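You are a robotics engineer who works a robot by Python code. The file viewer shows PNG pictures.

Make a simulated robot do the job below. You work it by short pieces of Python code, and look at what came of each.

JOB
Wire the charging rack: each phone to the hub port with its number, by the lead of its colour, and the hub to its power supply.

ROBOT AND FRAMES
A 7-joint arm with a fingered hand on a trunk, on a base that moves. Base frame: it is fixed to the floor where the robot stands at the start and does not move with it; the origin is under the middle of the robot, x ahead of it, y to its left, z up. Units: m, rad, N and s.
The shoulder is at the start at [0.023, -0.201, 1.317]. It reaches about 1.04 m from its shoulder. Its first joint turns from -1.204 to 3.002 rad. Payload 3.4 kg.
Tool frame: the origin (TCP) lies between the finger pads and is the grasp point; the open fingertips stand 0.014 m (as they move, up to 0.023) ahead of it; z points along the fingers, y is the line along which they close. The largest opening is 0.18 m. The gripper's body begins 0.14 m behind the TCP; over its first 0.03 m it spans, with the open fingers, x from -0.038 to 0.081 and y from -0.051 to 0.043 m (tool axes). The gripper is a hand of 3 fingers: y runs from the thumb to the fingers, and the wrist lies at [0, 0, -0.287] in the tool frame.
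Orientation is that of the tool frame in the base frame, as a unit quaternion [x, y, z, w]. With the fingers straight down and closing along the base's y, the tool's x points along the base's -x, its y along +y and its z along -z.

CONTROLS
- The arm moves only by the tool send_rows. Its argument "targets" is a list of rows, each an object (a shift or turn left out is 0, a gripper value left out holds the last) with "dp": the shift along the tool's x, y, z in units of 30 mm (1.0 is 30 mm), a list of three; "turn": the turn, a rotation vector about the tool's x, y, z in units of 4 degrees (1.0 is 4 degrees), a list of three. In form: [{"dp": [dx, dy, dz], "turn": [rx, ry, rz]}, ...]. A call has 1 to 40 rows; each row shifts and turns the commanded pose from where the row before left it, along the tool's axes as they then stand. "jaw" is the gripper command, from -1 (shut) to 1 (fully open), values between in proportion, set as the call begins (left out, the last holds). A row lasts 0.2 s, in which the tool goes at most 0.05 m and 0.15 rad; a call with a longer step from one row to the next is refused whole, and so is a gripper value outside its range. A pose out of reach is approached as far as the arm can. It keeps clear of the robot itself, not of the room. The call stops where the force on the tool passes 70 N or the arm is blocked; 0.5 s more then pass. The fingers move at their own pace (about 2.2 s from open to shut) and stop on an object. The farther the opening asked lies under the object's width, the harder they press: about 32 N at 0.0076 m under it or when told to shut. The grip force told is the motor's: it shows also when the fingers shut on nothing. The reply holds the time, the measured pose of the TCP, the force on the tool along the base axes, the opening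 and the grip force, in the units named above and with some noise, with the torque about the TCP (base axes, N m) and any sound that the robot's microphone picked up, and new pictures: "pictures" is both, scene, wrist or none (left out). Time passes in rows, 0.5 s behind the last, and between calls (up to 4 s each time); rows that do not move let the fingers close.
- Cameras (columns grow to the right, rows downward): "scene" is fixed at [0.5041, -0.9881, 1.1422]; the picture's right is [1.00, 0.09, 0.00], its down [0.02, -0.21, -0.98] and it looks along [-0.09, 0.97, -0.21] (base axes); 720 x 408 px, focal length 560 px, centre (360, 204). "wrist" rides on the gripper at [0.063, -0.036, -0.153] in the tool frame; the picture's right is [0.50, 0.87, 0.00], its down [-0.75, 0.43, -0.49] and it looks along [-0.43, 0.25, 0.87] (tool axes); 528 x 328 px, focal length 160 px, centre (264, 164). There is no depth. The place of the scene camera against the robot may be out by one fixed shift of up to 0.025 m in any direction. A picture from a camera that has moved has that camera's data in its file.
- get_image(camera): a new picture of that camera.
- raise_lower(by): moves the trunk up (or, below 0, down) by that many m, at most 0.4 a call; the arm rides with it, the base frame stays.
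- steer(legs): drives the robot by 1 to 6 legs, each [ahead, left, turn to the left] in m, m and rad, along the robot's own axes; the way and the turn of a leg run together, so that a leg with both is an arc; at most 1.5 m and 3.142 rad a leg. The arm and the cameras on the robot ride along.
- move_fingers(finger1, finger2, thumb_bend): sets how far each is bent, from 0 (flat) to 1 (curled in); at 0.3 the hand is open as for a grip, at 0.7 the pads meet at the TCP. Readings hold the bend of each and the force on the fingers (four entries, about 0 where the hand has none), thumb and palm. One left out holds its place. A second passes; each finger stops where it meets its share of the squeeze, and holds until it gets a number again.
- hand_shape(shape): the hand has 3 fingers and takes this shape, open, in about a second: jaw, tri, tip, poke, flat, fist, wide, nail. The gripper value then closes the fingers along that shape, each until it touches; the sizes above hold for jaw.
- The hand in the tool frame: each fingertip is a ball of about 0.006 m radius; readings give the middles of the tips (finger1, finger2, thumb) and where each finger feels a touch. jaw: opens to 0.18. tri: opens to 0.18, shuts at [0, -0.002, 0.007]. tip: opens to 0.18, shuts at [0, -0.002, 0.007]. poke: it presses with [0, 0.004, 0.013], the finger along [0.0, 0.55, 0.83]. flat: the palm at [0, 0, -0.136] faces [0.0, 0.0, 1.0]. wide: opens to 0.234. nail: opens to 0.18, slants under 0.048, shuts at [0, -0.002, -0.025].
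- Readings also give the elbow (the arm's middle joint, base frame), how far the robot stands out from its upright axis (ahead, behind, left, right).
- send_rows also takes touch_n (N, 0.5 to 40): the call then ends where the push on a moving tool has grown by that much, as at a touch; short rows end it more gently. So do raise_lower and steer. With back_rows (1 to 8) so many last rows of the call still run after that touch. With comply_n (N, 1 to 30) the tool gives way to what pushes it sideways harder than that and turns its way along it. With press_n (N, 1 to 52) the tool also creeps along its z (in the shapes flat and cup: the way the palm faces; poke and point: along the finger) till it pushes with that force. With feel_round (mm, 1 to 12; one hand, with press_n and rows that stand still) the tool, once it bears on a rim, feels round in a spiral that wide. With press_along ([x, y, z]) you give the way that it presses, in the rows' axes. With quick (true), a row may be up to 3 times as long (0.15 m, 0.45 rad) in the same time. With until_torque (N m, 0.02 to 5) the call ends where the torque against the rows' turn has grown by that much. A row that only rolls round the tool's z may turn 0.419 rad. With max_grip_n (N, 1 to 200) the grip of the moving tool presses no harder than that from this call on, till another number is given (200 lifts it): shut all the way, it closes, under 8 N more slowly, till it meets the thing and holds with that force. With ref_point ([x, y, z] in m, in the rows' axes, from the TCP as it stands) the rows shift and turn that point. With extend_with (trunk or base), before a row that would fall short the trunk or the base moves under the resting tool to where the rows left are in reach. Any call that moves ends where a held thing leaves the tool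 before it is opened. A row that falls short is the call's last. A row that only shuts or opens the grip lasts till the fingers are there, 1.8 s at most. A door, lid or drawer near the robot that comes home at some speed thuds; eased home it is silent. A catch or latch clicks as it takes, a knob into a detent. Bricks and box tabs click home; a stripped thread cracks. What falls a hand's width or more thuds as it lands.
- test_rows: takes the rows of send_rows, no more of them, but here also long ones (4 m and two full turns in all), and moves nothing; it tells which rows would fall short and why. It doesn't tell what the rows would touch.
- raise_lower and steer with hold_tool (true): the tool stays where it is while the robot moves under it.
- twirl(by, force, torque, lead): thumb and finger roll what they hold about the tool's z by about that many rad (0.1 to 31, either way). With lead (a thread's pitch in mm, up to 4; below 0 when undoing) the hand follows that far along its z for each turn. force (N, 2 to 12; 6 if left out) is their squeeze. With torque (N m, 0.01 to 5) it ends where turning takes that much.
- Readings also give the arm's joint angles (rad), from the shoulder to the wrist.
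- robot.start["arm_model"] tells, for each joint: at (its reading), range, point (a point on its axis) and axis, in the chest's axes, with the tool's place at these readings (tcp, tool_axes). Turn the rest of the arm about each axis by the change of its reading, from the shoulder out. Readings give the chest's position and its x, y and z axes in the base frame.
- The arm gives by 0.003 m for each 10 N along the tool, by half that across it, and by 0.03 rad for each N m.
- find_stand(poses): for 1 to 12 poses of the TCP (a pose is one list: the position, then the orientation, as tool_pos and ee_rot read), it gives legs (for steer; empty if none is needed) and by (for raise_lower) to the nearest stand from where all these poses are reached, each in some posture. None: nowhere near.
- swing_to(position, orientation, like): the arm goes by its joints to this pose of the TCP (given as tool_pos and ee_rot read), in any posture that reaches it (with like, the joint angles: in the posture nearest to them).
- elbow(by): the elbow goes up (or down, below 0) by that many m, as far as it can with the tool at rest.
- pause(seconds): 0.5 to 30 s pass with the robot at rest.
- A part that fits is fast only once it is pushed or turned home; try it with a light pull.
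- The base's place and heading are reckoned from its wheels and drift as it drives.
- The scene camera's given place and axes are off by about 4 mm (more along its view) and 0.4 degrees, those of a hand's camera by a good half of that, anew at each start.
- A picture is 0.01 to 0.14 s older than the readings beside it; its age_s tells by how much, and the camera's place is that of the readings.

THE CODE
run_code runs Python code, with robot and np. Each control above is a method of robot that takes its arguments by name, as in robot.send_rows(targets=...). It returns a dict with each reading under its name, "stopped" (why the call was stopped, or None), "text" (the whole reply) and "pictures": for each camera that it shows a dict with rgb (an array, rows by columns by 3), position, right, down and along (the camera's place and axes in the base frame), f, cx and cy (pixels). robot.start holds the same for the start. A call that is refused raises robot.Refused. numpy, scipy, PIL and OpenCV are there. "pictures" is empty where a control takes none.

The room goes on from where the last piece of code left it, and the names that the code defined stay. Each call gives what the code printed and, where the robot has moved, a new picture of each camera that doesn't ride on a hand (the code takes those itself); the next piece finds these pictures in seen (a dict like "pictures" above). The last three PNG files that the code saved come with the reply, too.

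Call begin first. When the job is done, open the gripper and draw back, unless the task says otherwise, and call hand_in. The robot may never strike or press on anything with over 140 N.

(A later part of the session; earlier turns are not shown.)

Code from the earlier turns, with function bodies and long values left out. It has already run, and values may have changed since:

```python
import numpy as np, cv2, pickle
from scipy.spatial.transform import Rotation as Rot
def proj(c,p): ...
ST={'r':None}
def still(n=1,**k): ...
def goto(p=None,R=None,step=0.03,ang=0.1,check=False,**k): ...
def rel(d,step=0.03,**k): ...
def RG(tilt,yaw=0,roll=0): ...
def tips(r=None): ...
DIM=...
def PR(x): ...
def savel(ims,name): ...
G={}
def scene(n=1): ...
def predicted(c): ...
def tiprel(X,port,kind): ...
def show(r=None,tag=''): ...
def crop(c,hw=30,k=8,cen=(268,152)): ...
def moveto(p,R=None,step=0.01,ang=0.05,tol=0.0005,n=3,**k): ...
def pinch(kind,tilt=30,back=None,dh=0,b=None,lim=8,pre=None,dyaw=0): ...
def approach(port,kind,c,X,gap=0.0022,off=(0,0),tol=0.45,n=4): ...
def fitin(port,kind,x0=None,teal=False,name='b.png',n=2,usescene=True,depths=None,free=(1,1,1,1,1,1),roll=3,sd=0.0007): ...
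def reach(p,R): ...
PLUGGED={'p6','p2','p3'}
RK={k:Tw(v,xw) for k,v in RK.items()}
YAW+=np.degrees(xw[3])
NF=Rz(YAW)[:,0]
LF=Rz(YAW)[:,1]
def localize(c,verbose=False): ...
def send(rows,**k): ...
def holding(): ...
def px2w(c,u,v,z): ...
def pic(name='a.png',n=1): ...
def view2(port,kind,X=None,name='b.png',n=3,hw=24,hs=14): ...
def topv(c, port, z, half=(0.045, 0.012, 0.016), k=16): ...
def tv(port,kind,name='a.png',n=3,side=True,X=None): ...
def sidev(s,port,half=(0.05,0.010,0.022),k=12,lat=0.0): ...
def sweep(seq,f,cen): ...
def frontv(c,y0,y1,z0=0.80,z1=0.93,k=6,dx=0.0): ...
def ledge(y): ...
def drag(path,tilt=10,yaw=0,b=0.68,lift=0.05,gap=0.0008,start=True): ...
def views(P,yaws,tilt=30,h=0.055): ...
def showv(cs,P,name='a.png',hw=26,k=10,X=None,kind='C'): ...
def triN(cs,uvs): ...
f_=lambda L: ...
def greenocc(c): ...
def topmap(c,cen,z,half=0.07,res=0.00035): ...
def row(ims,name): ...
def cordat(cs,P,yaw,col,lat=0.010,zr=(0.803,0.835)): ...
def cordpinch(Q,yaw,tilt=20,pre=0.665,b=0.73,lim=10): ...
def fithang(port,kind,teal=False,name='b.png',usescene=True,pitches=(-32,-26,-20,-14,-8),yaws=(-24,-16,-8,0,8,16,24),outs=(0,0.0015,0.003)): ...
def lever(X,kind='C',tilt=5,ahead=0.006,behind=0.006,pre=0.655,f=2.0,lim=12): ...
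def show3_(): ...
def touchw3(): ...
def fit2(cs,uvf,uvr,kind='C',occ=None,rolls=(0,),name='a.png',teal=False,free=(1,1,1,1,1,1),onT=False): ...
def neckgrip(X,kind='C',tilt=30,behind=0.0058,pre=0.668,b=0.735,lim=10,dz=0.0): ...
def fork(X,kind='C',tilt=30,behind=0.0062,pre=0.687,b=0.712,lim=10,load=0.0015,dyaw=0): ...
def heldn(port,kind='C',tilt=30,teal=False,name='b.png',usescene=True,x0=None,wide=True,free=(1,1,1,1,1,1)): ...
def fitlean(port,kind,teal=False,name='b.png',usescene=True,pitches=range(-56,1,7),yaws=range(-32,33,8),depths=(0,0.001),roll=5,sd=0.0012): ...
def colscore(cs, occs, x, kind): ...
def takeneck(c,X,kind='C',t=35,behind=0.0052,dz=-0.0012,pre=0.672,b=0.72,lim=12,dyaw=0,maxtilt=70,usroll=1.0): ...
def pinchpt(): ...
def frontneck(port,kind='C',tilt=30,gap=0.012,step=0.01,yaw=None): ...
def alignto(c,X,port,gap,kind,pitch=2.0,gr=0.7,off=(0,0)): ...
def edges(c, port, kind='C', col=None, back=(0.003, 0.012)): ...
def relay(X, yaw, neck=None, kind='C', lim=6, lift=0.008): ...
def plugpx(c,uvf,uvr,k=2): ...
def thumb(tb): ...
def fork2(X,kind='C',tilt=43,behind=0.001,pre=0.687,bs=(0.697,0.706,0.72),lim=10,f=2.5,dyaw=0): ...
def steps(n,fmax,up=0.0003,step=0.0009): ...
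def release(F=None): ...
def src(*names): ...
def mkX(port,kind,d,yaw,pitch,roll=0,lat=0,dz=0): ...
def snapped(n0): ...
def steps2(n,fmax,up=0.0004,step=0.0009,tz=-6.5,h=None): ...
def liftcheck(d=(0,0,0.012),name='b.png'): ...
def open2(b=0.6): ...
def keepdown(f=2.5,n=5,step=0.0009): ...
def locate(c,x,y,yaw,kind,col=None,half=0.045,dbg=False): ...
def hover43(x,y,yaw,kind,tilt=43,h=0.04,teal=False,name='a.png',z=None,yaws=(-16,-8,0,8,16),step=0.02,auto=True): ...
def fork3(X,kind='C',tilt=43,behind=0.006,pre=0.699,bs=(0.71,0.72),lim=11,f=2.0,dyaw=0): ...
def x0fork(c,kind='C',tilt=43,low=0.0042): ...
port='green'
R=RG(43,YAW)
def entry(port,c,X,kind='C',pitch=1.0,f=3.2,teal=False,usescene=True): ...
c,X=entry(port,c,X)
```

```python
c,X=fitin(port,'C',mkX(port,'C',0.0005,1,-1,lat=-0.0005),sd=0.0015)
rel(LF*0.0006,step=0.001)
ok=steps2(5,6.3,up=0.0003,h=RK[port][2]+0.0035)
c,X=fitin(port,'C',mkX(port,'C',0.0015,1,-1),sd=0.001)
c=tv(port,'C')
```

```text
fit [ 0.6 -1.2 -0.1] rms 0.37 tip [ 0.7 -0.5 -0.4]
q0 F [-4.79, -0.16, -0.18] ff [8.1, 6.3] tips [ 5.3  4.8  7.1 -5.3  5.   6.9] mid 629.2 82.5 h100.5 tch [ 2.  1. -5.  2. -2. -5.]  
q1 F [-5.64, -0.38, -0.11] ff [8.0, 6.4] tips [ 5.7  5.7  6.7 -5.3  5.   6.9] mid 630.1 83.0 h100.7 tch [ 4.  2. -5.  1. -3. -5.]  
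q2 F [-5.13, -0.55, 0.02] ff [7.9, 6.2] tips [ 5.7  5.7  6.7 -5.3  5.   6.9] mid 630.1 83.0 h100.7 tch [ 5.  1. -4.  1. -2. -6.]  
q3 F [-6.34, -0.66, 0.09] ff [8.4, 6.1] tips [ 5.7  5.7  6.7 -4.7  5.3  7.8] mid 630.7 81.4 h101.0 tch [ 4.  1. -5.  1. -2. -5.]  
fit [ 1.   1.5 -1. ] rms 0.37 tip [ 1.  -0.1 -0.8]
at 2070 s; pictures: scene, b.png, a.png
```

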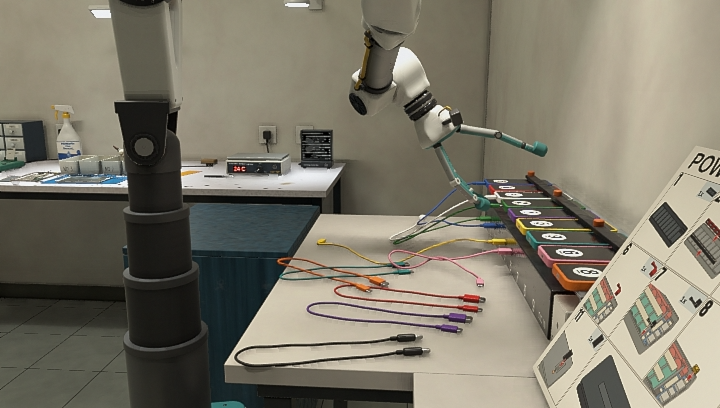

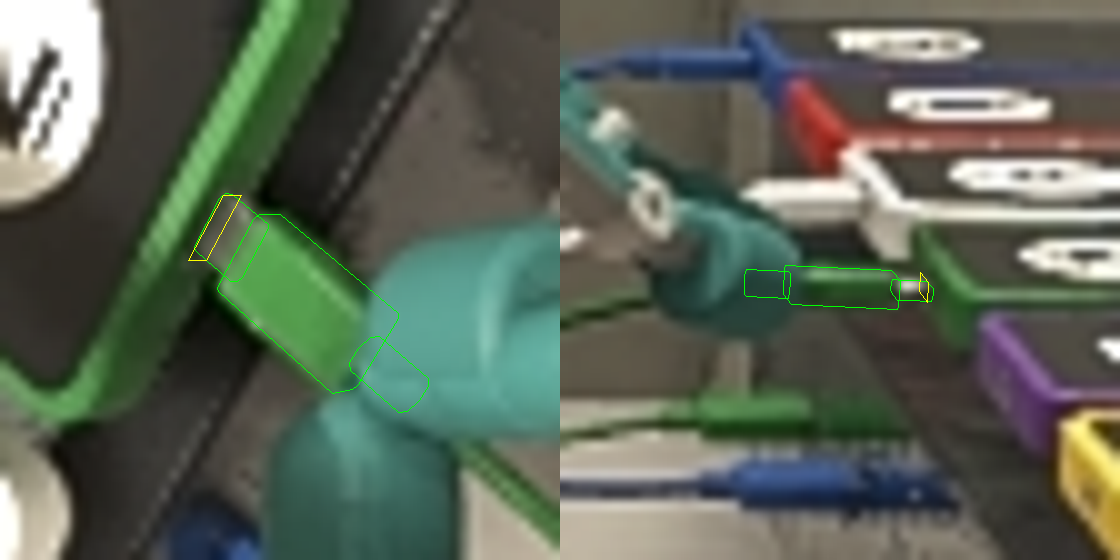

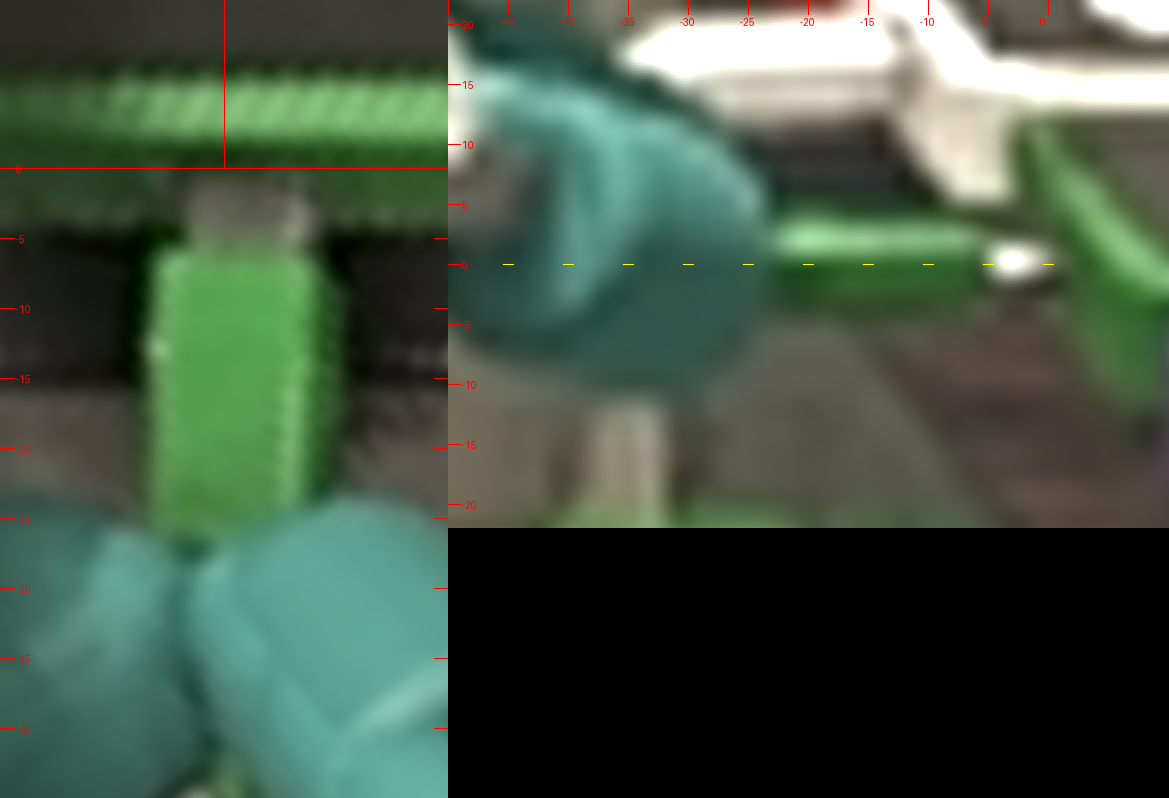

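```python
ok=steps2(4,7.8,up=0.0003,h=RK[port][2]+0.003)
c,X=fitin(port,'C',mkX(port,'C',0.002,1,-1),sd=0.001)
c=tv(port,'C')
```

```text
q0 F [-6.61, -0.11, -0.03] ff [8.1, 6.6] tips [ 5.7  5.7  6.7 -4.7  5.3  7.8] mid 629.9 81.6 h102.3 tch [ 4.  2. -5.  1. -1. -5.]  
q1 F [-7.2, -0.41, 0.49] ff [8.8, 6.4] tips [ 5.   7.3  6.7 -5.4  7.3  6.7] mid 631.4 81.1 h101.5 tch [ 5.  0. -5.  3. -3. -6.]  
q2 F [-7.9, -0.7, 0.47] ff [9.0, 6.7] tips [ 5.   7.3  6.7 -5.4  7.3  6.7] mid 632.5 82.1 h99.7 tch [ 5.  0. -4.  3. -1. -6.]  
fit [-1.1 -5.   0.2] rms 0.36 tip [ 2.2 -0.1  0.2]
at 2073 s; pictures: scene, b.png, a.png
```

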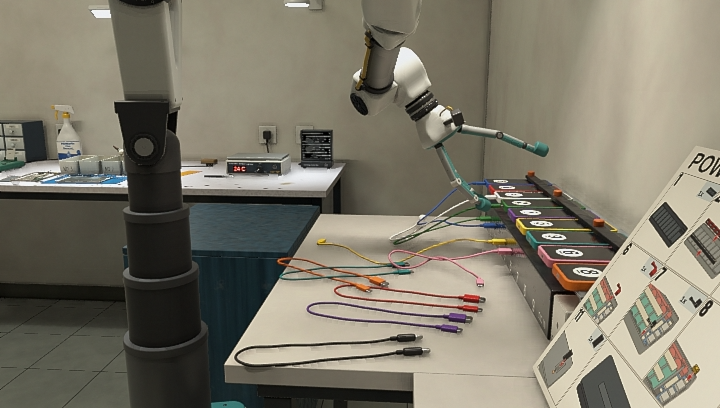

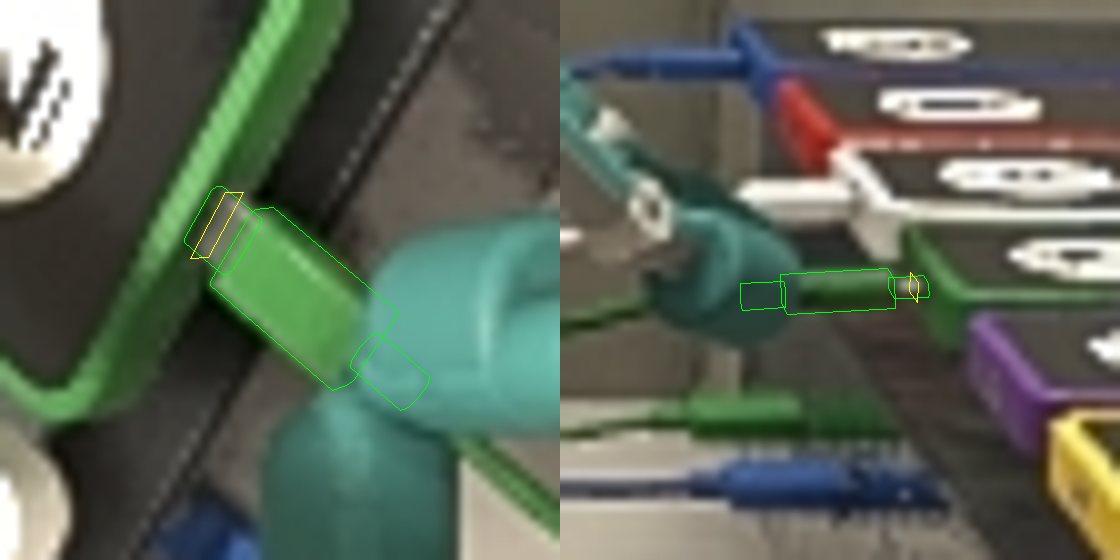

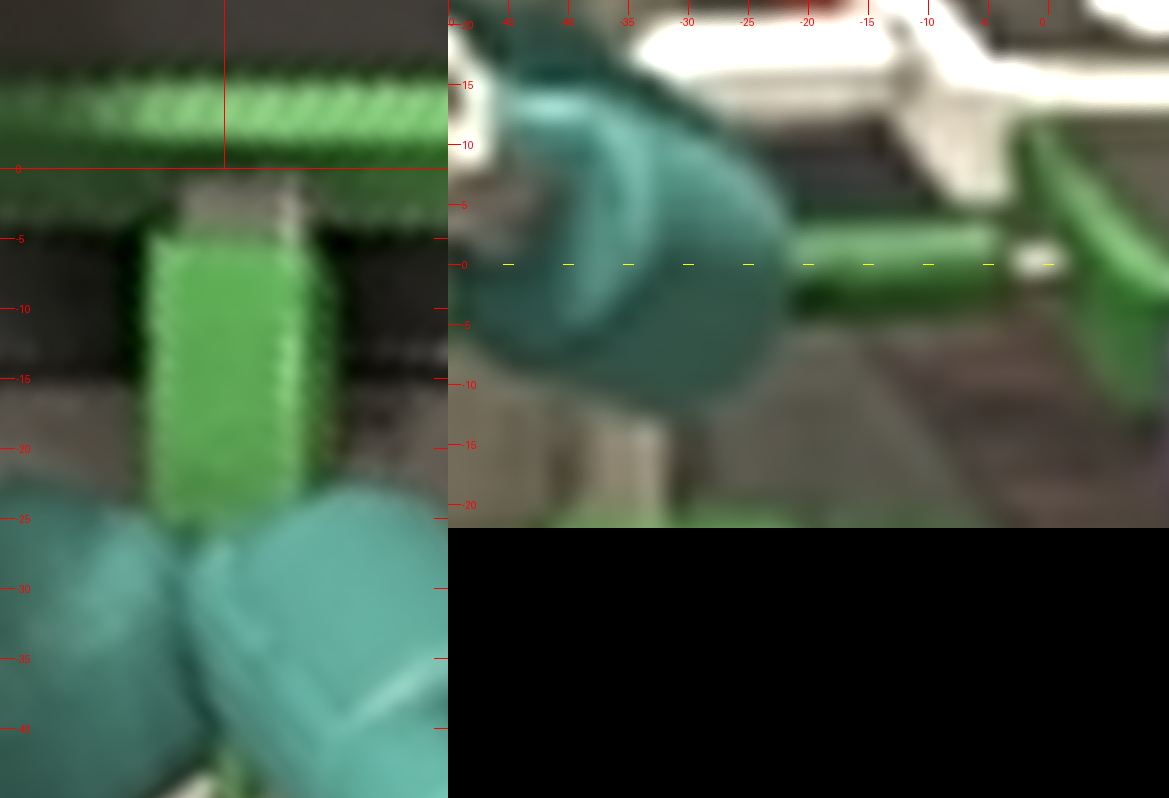

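```python
rel(-LF*0.0006,step=0.001)
ok=steps2(10,11.5,up=0.0003,h=RK[port][2]+0.0028,tz=-7)
c=tv(port,'C')
```

```text
q0 F [-8.37, 0.57, 0.42] ff [7.7, 7.2] tips [ 4.7  7.6  6.6 -5.1  7.9  7.3] mid 631.0 83.0 h101.4 tch [ 4.  1. -4.  4.  1. -5.]  
q1 F [-9.06, 0.38, -0.28] ff [8.4, 7.2] tips [ 4.7  7.6  6.6 -5.1  7.9  7.3] mid 631.2 83.2 h101.3 tch [ 5.  1. -5.  4. -1. -4.]  
q2 F [-8.99, 0.07, 0.01] ff [8.0, 7.4] tips [ 4.7  7.6  6.6 -5.1  7.9  7.3] mid 632.6 83.6 h101.2 tch [ 5. -1. -5.  4.  0. -4.]  
q3 F [-10.02, -0.32, -0.68] ff [8.4, 7.3] tips [ 5.   8.6  7.6 -5.1  7.9  7.3] mid 632.9 82.2 h99.9 tch [ 5. -1. -4.  4. -0. -5.]  
q4 F [-10.23, -0.76, -0.06] ff [8.7, 7.3] tips [ 5.   8.6  7.6 -5.8  8.8  6.8] mid 632.8 82.8 h100.2 tch [ 6. -0. -4.  5. -1. -5.]  
q5 F [-11.17, 0.02, -0.31] ff [8.4, 7.8] tips [ 5.   8.6  7.6 -5.8  8.8  6.8] mid 634.2 84.2 h100.1 tch [ 5. -1. -5.  5. -1. -5.]  
q6 F [-10.95, 0.1, -0.1] ff [8.6, 7.5] tips [ 4.7  9.9  7.1 -5.8  8.8  6.8] mid 633.2 83.6 h100.8 tch [ 5. -1. -5.  5. -1. -6.]  
   >> heard: snap
q7 F [-8.21, 0.32, 0.08] ff [7.3, 6.3] tips [ 6.3  9.4  6.5 -5.8  8.8  6.8] mid 635.5 81.1 h101.9 tch [ 6.  1. -4.  5. -1. -4.]  
SNAP
at 2081 s; pictures: scene, a.png
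```

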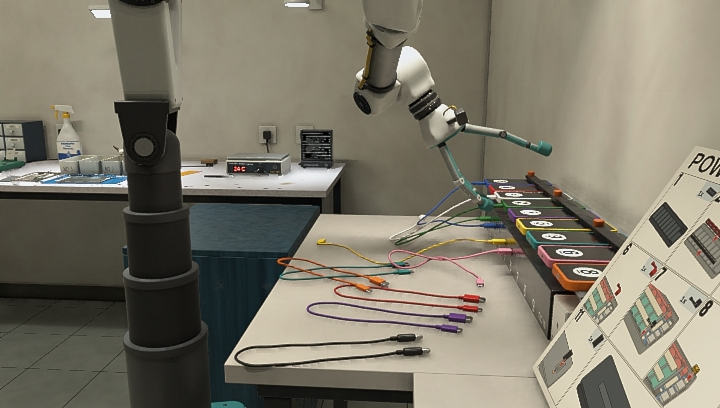

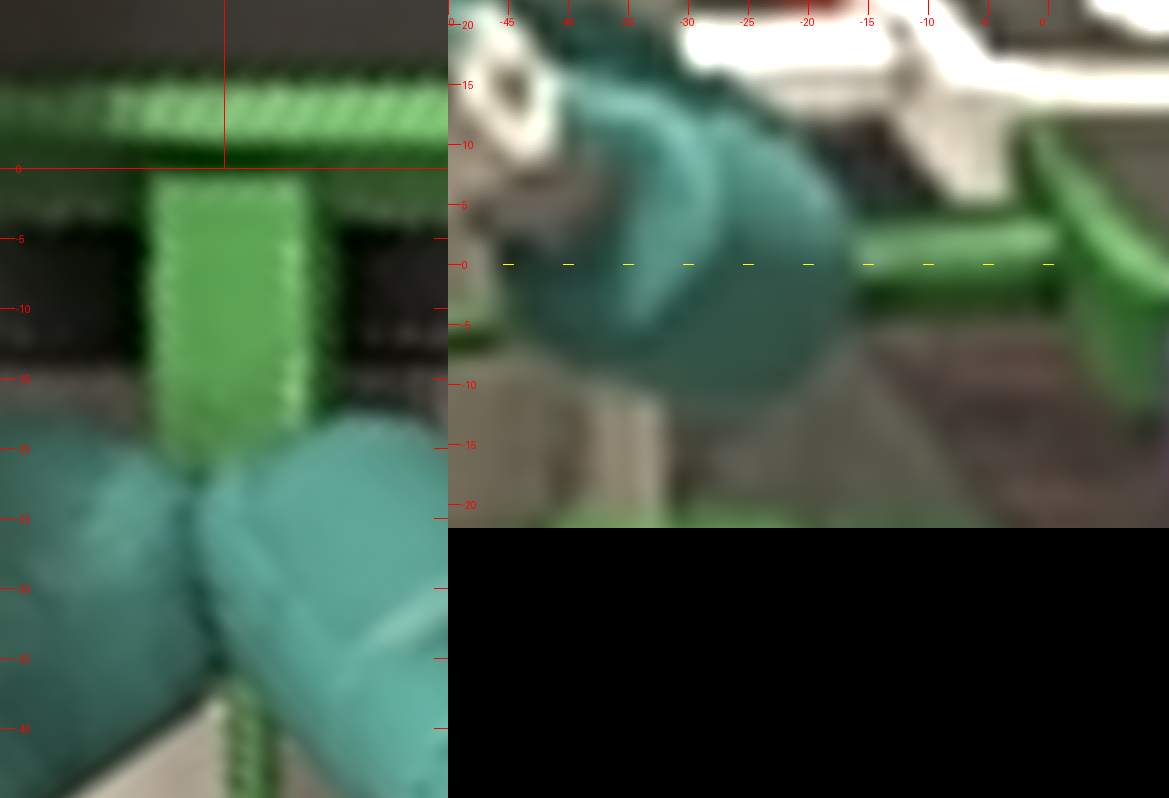

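```python
ok=steps2(2,9.8,up=0.0004)
release(); PLUGGED.add('green')
c=tv(port,'C')
rel([-0.04,0,0.04],step=0.02); open2()
goto(np.array([0.50,0.27,0.98]),RG(43,10),step=0.03,ang=0.08); still(2)
c=pic('b.png')
```

```text
q0 F [-8.98, -0.15, 0.16] ff [7.3, 6.4] tips [ 6.3  9.4  6.5 -5.8  8.8  6.8] mid 635.6 81.1 h101.8 tch [ 6.  1. -4.  4. -1. -3.]  
q1 F [-10.44, -0.88, 0.63] ff [8.4, 7.1] tips [ 6.3  9.4  6.5 -5.8  8.8  6.8] mid 636.0 82.0 h101.5 tch [ 5.  0. -4.  5. -0. -4.]  
eased F [-3.93, 0.41, -0.23] ff [5.4, 5.5] tips [ 5.2  5.4  7.5 -4.8  6.4  7.2] mid 637.0 82.2 h101.3 tch [ 3.  0. -4.  5.  1. -4.]
at 2092 s; pictures: scene, a.png, b.png
```

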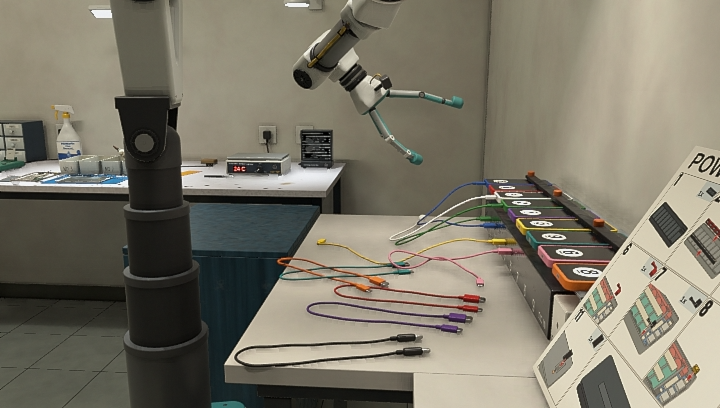

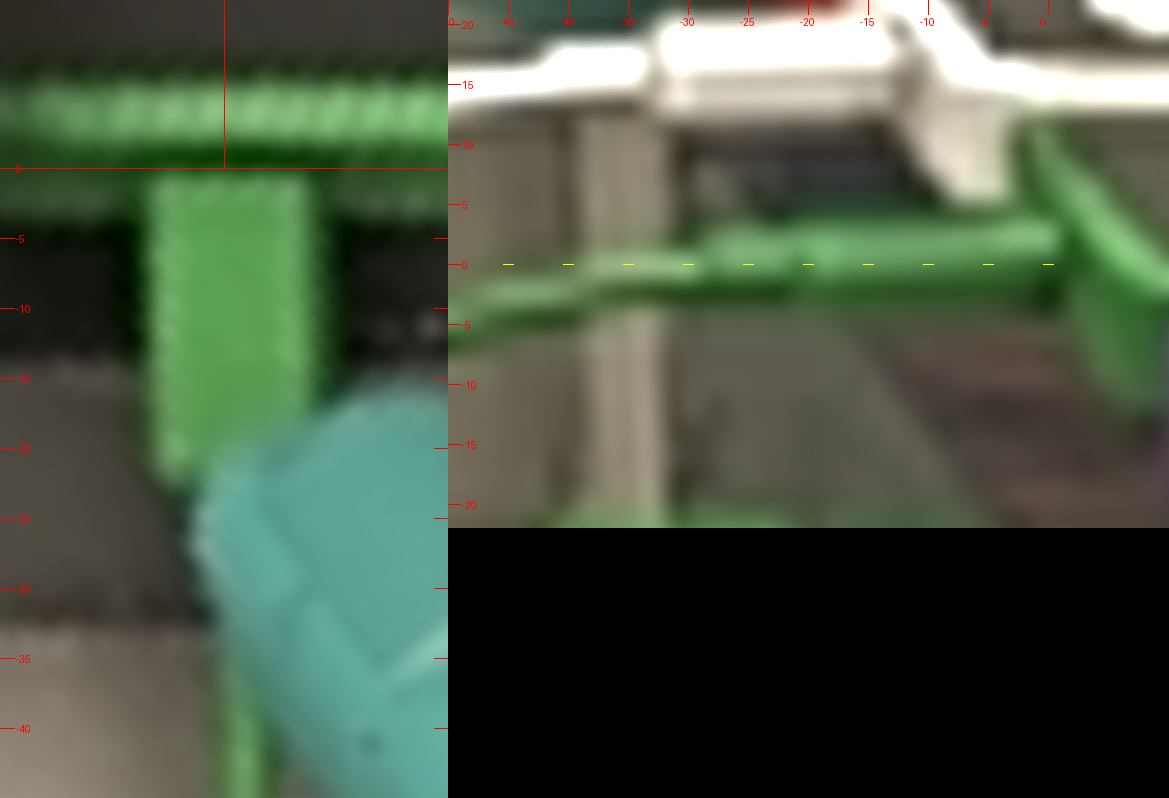

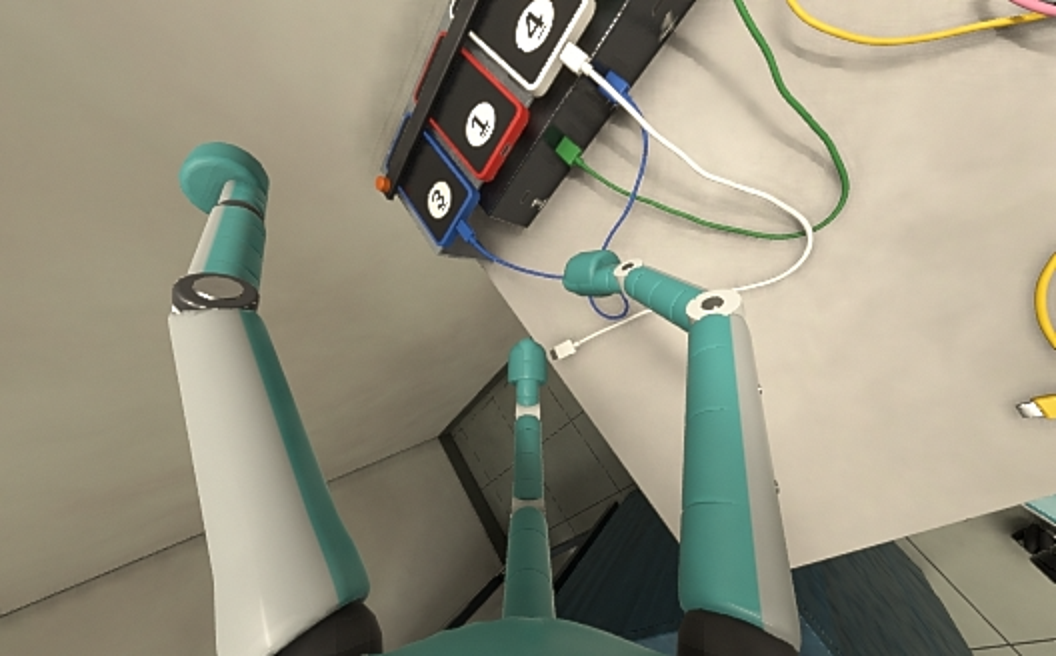

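```python
G['col']='white'
P,yw=plugpx(c,(564,350),(640,316))
print(reach(np.array([P[0],P[1],0.83]),RG(43,yw)))
X=hover43(P[0],P[1],yw,'A',h=0.05); c=pic('b.png')
```

```text
[0.5167 0.3612 0.8053] 73.9
every row is in reach
blob [0.5169 0.3595] 77.3 area 0.97
plug [ 0.5204  0.3684  0.8048 75.0287  0.      0.    ] rms 0.34 mid [0.5174 0.3575 0.8048] joints [1.51, 0.323, -2.306, 1.703, 0.211, -0.335, -1.679]
at 2097 s; pictures: scene, a.png, b.png
```

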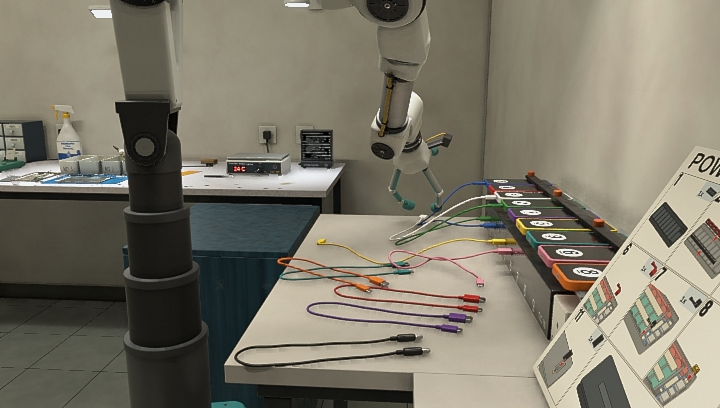

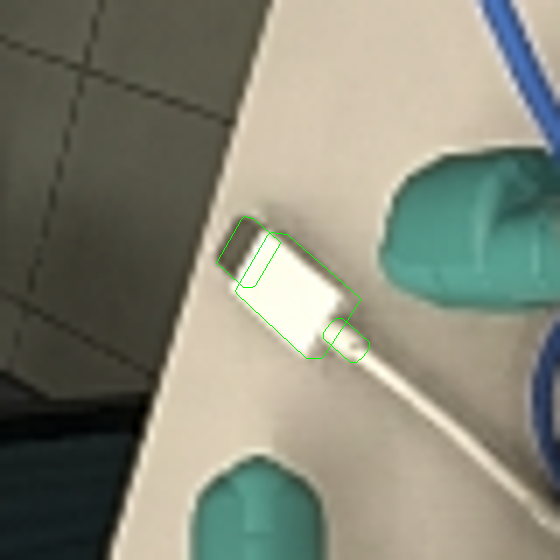

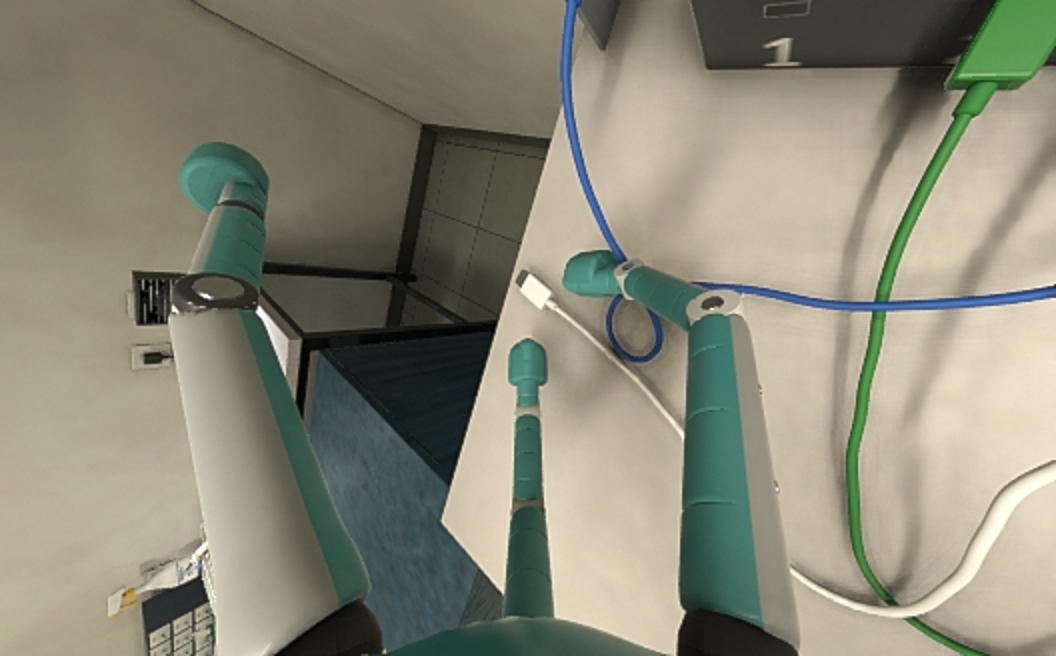

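```python
def fork3(X,kind='C',tilt=43,behind=None,pre=0.699,b=0.716,lim=11,f=2.2,dyaw=0):
    behind=behind or {'C':0.006,'A':0.0072,'D':0.006}[kind]
    R=RG(tilt,X[3]+dyaw);T=X[:3]-PR(X)[:,0]*(DIM[kind]['L']+behind);T[2]=X[2]-DIM[kind]['H']/2+0.018
    pin=np.array([0,0.0035,0.0072])
    goto(T-R@pin+[0,0,0.012],R,step=0.012,ang=0.07,max_grip_n=lim);fing(pre);still(2)
    t=np.array(ST['r']['fingertips'])[:2].mean(0);pin=0.5*(pin+t)
    c=moveto(T-R@pin,R,step=0.004,tol=0.0005,n=3);G['pre']=c;show(tag='pre')
    rel([0,0,-0.014],step=0.0008,touch_n=1.0);keepdown(f,n=3);show(tag='table');G['c0']=look(1)
    al=lambda:(PR(X).T@(tips()[:2].mean(0)-X[:3])*1000).round(1)
    print('  along',al())
    fing(0.708);show(wait(),'b1')
    if min(ST['r']['finger forces'][:2])<4.5:
        keepdown(f*0.8,n=2);fing(b);show(wait(),'b2')
        t=np.array(ST['r']['fingertips'])
        if min(ST['r']['finger forces'][:2])<4 and t[0,0]-t[1,0]>0.009: keepdown(f*0.8,n=2);fing(b+0.004);show(wait(),'b3')
    G['c1']=look(1);print('  along',al())
    savel([crop(G['pre'],28,7),crop(G['c0'],28,7),crop(G['c1'],28,7)],'a.png')
    return min(ST['r']['finger forces'][:2])>3.5
if fork3(X,'A'): liftcheck((-0.002,-0.006,0.012))
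```

```text
pre F [-0.23, 0.27, 0.0] ff [0.0, 0.0] tips [ 7.4  5.2  6.8 -8.7  4.7  6.8] mid 510.8 339.2 h16.3 tch [nan nan nan nan nan nan]  
table F [-0.62, -0.45, 2.34] ff [0.9, 1.7] tips [ 7.   4.   6.8 -8.   4.5  7. ] mid 511.9 341.1 h6.1 tch [-1.  4. -8.  4.  2. -8.]  
  along [-28.6   1.1   2.6]
b1 F [-0.47, -0.58, 3.26] ff [1.7, 2.0] tips [ 5.9  3.8  8.2 -6.2  3.6  8. ] mid 512.5 340.2 h5.9 tch [-2.  4. -6.  3.  2. -7.]  
b2 F [-0.29, 0.22, -0.12] ff [0.2, 0.0] tips [ 6.2  2.3  6.5 -5.8  1.5  6. ] mid 512.1 341.5 h7.0 tch [nan nan nan nan nan nan]  
b3 F [0.6, 0.44, 1.75] ff [1.2, 1.1] tips [ 5.6  1.9  7.2 -5.3  1.3  5.5] mid 513.1 342.7 h5.4 tch [-3.  4. -6.  5.  2. -7.]  
  along [-26.7   0.4   1.9]
at 2117 s; pictures: scene, a.png
```

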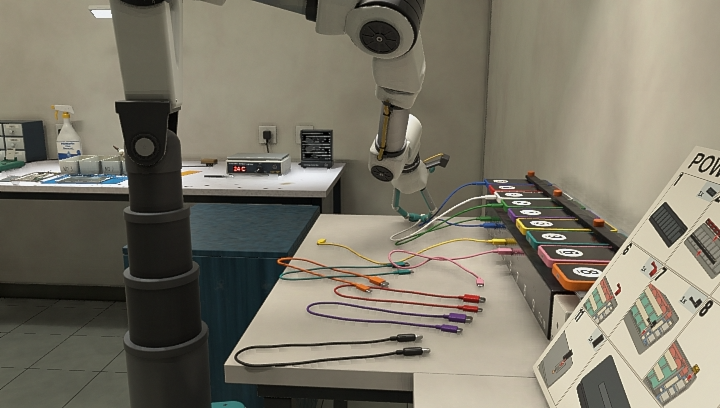

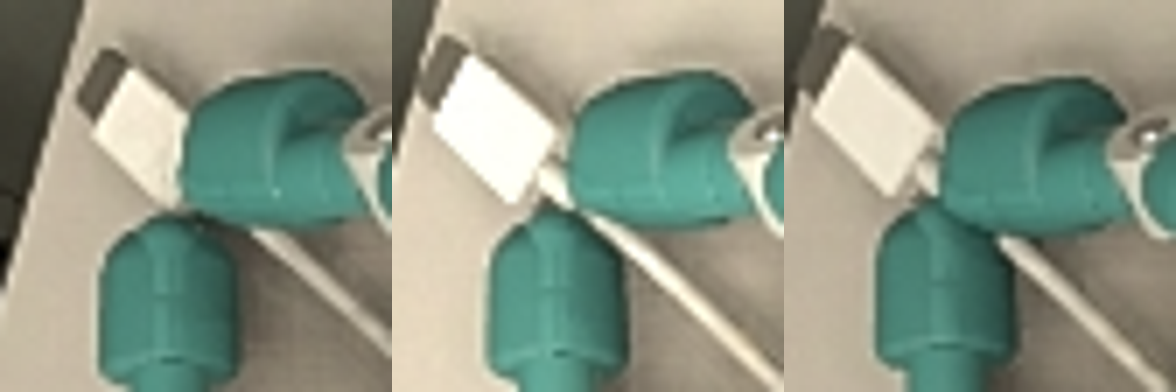

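```python
rel([0,0,0.0012],step=0.002)
d=-PR(X)[:,0]*0.022+np.array([-0.012,0,0])
rel(d,step=0.004); show(wait(),'drawn'); c1=look(1)
open2(0.66); rel([0,0,0.015],step=0.005); open2()
m=X[:3]-PR(X)[:,0]*0.009+d
X=hover43(m[0],m[1],X[3]-10,'A',h=0.04)
savel([crop(c1,28,7)],'b.png')
```

```text
drawn F [0.21, 0.04, 0.59] ff [0.8, 0.9] tips [ 4.6  3.4  6.  -5.4  3.   5.7] mid 494.7 319.9 h5.2 tch [-1.  4. -4.  5.  2. -3.]  
!! stopped in row 3: the held thing left the tool; the commanded pose is now the measured one
blob [0.5011 0.3424] 74.7 area 0.92
plug [ 0.5045  0.3512  0.8048 74.2301  0.      0.    ] rms 0.30 mid [0.5014 0.3403 0.8048] joints [1.429, 0.367, -2.253, 1.82, 0.141, -0.572, -1.583]
at 2125 s; pictures: scene, a.png, b.png
```

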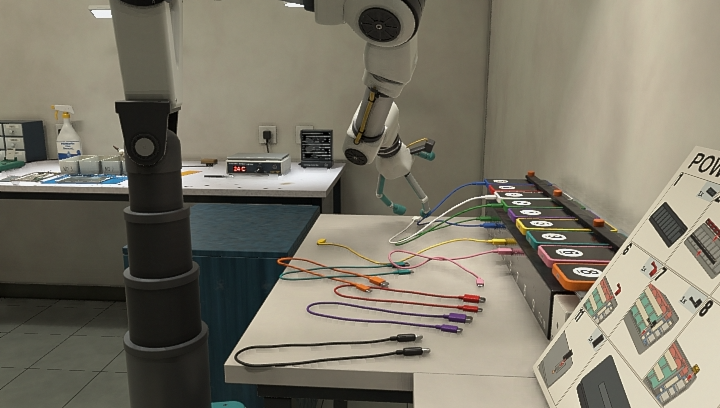

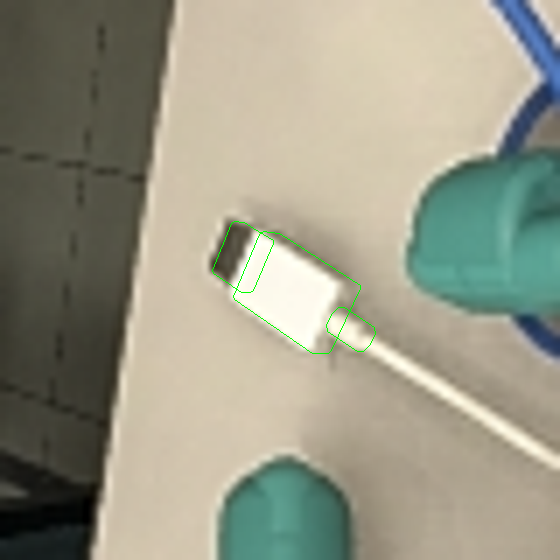

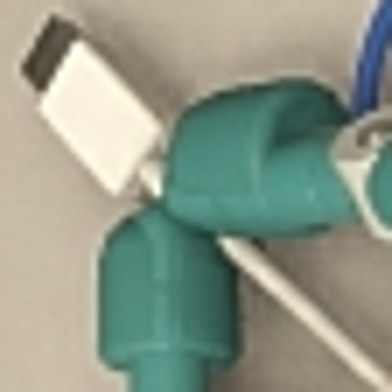

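```python
ok=fork3(X,'A',behind=0.0075)
rel([0,0,0.016],step=0.003); show(wait(),'lift')
c=look(1); s=scene(1); uv=proj(s,tips()[:2].mean(0))
savel([crop(c,28,9),crop(s,28,9,cen=tuple(int(v) for v in uv))],'b.png')
```

```text
pre F [-0.14, -0.62, 0.22] ff [0.0, 0.0] tips [ 7.1  4.1  7.1 -7.1  3.7  8.2] mid 496.1 322.0 h17.8 tch [nan nan nan nan nan nan]  
!! stopped in row 1: the held thing left the tool; the commanded pose is now the measured one
table F [0.07, -0.08, 2.11] ff [0.1, 2.0] tips [ 7.6  4.6  8.2 -6.7  3.8  7.9] mid 495.9 321.9 h5.1 tch [nan nan nan  3.  2. -7.]  
  along [-30.5   0.3   1.6]
b1 F [-0.24, -0.1, 0.5] ff [0.1, 0.0] tips [ 6.2  2.9  7.5 -6.3  2.9  7. ] mid 496.6 324.4 h7.5 tch [nan nan nan nan nan nan]  
b2 F [-0.31, -0.2, 0.38] ff [0.0, 0.1] tips [ 5.3  2.8  6.4 -3.9  2.2  6.1] mid 495.2 322.5 h5.2 tch [nan nan nan nan nan nan]  
b3 F [-0.32, 0.21, 1.05] ff [0.1, 0.0] tips [ 4.5  0.5  5.2 -4.3 -0.4  5. ] mid 496.7 323.0 h6.9 tch [nan nan nan nan nan nan]  
  along [-29.2  -0.2   3.4]
lift F [-0.15, -0.18, -0.16] ff [0.0, 0.0] tips [ 3.2  1.2  5.4 -4.8  0.9  5.3] mid 495.2 321.6 h20.6 tch [nan nan nan nan nan nan]
at 2152 s; pictures: scene, a.png, b.png
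```

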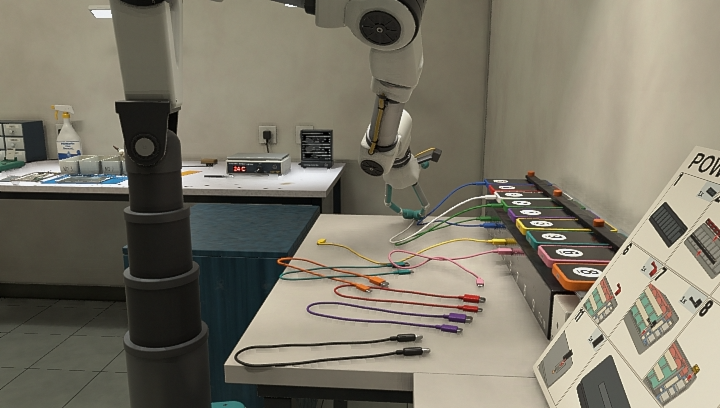

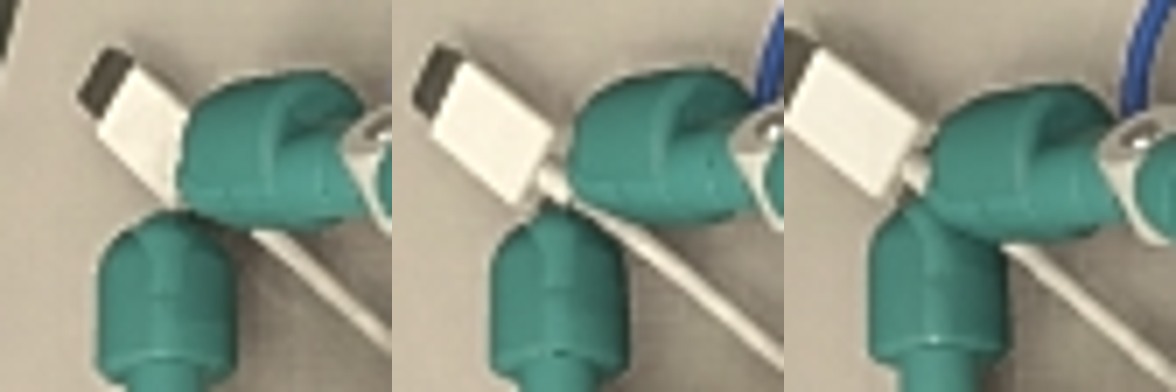

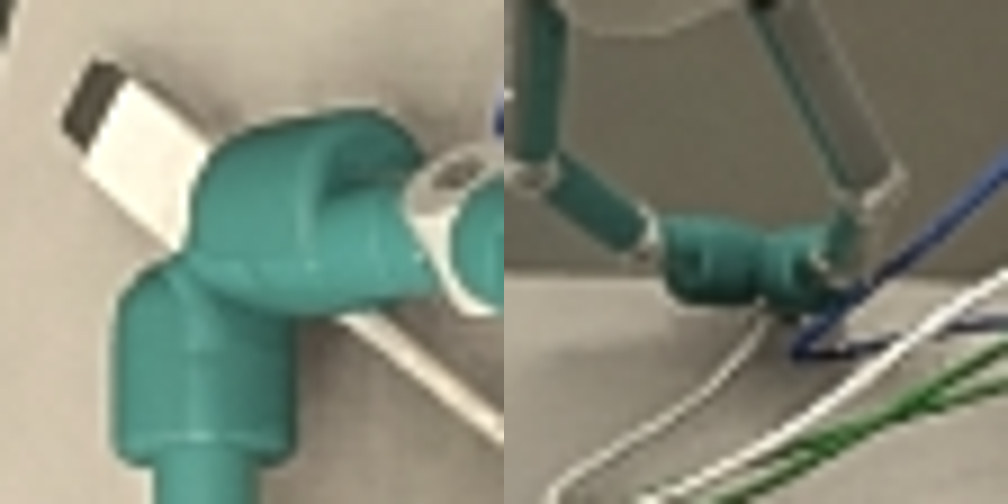

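```python
open2(); 
m=X[:3]-PR(X)[:,0]*0.005
X=hover43(m[0],m[1],X[3],'A',h=0.04,name='b.png')
if fork3(X,'A',behind=0.004,pre=0.697): liftcheck((-0.002,-0.006,0.012))
```

```text
blob [0.5006 0.3487] 78.2 area 0.93
plug [ 0.5037  0.3574  0.8048 76.9432  0.      0.    ] rms 0.32 mid [0.5012 0.3464 0.8048] joints [1.484, 0.347, -2.302, 1.733, 0.155, -0.356, -1.662]
pre F [0.15, -0.14, -0.39] ff [0.0, 0.0] tips [ 7.   3.6  8.1 -7.9  4.   7.5] mid 497.3 331.7 h16.7 tch [nan nan nan nan nan nan]  
table F [-0.08, -0.16, 3.15] ff [1.5, 2.5] tips [ 7.   4.5  8.2 -6.5  4.8  7.7] mid 498.6 332.1 h6.4 tch [-3.  1. -4.  2.  1. -7.]  
  along [-25.8  -0.7   2.9]
b1 F [0.16, 0.97, 3.38] ff [2.3, 2.4] tips [ 5.   4.9  6.4 -4.9  5.8  4.9] mid 498.0 331.3 h9.2 tch [-3.  2. -4.  3.  2. -5.]  
b2 F [0.18, -0.28, 0.63] ff [0.0, 0.0] tips [ 4.1  1.3  6.2 -4.2  2.   5.9] mid 497.5 334.0 h10.1 tch [nan nan nan nan nan nan]  
  along [-24.3   0.8   6.6]
at 2169 s; pictures: scene, b.png, a.png
```

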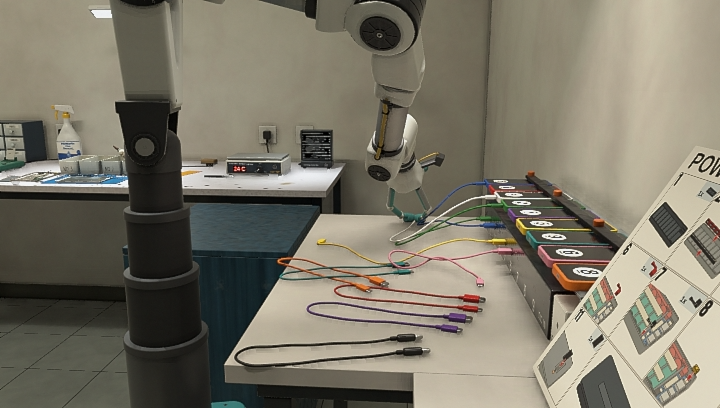

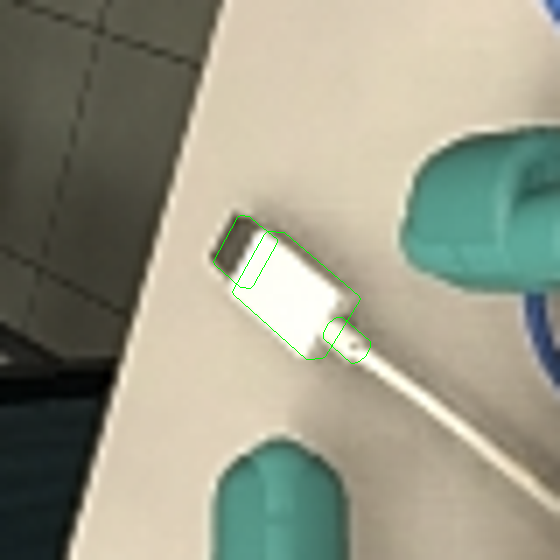

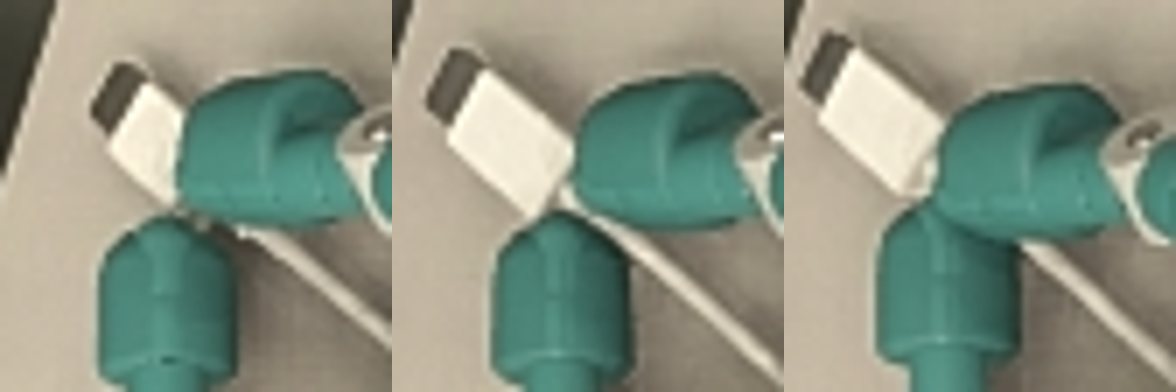

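```python
open2(); rel([0,0,0.012],step=0.006); thumb(0.0)
m=X[:3]-PR(X)[:,0]*0.004
X=hover43(m[0],m[1],X[3],'A',tilt=40,h=0.04,name='b.png')
pinch('A',tilt=40,back=0.0145,dh=-0.0005,lim=10)
savel([crop(G['pre'],28,7),crop(look(1),28,7)],'a.png')
```

```text
!! stopped in row 2: the held thing left the tool; the commanded pose is now the measured one
blob [0.5029 0.3588] 80.8 area 0.97
plug [ 0.5056  0.368   0.8048 79.4266  0.      0.    ] rms 0.31 mid [0.5036 0.3569 0.8048] joints [1.562, 0.274, -2.381, 1.698, 0.232, -0.286, -1.66]
err [ 0.7  1.1 -0.5]
pre F [0.69, -0.64, -0.04] ff [0.0, 0.0] tips [ 15.2   8.9   7.  -16.3   9.7   7.6] mid 501.7 351.4 h8.5 tch [nan nan nan nan nan nan]  
closed F [0.06, -0.23, 2.57] ff [5.5, 5.7] tips [  9.6   5.1   8.8 -10.2   4.6   8.9] mid 503.2 356.3 h11.2 tch [-1.  2. -6.  2.  1. -7.]
at 2186 s; pictures: scene, b.png, a.png
```

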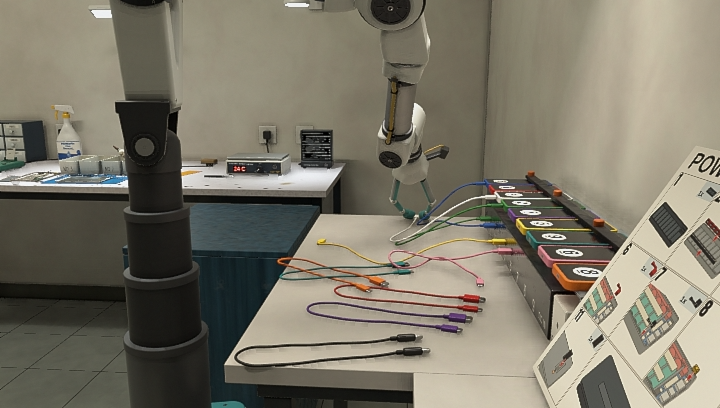

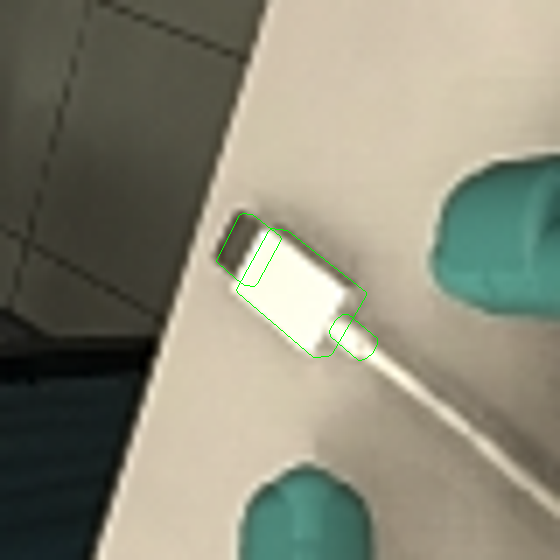

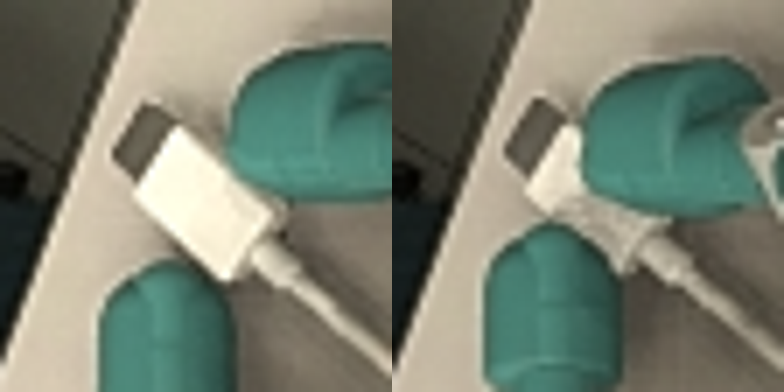

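```python
rel([0,-0.004,0.014],step=0.003); show(wait(),'lift'); holding()
rel([-0.01,-0.02,0.03],step=0.01)
R=RG(40,20); goto(np.array([0.50,0.30,0.90])-R@pinchpt(),R,step=0.015,ang=0.07); show(wait(),'up'); holding()
c=look(1); s=scene(1); uv=proj(s,tips()[:2].mean(0))
savel([crop(c,28,9),crop(s,28,9,cen=tuple(int(v) for v in uv))],'b.png')
```

```text
lift F [-0.27, 0.29, -0.21] ff [5.4, 5.3] tips [ 10.3   6.3   9.6 -10.1   6.3   9.1] mid 504.7 352.4 h25.3 tch [-2.  2. -6.  2.  1. -6.]  
up F [0.22, 0.15, 0.14] ff [4.9, 4.9] tips [10.3  6.3  9.6 -9.9  8.   9.1] mid 497.3 299.1 h96.7 tch [ 1.  3. -6.  4. -1. -7.]
at 2193 s; pictures: scene, b.png
```

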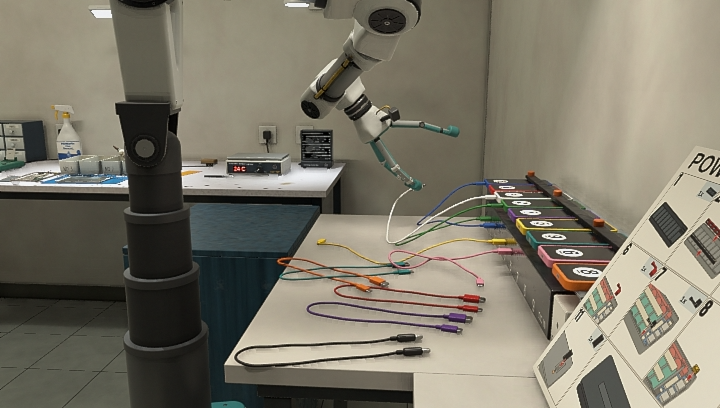

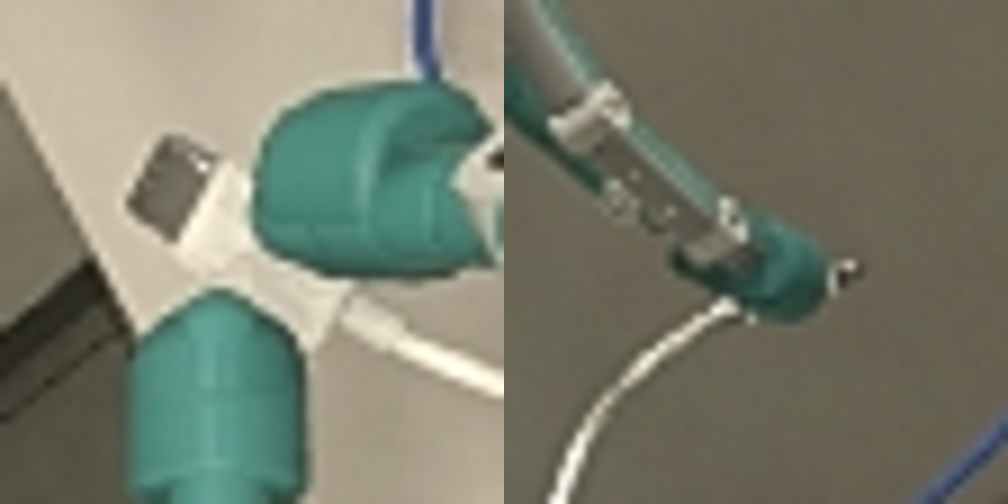

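```python
R=RG(40,0)
goto(np.array([0.50,0.16,0.915])-R@pinchpt(),R,step=0.02,ang=0.07); holding()
R=RG(40,-15)
goto(np.array([0.51,0.03,0.88])-R@pinchpt(),R,step=0.02,ang=0.07); show(wait(),'right'); holding()
c=pic('a.png'); s=scene(1); uv=proj(s,tips()[:2].mean(0))
savel([crop(c,28,9),crop(s,70,4,cen=tuple(int(v) for v in uv))],'b.png')
```

```text
right F [0.24, 0.07, 0.3] ff [5.0, 4.8] tips [ 10.6   7.    9.  -10.8   5.7   9.2] mid 512.8 27.7 h77.9 tch [ 3.  3. -7.  1. -3. -7.]
at 2198 s; pictures: scene, a.png, b.png
```

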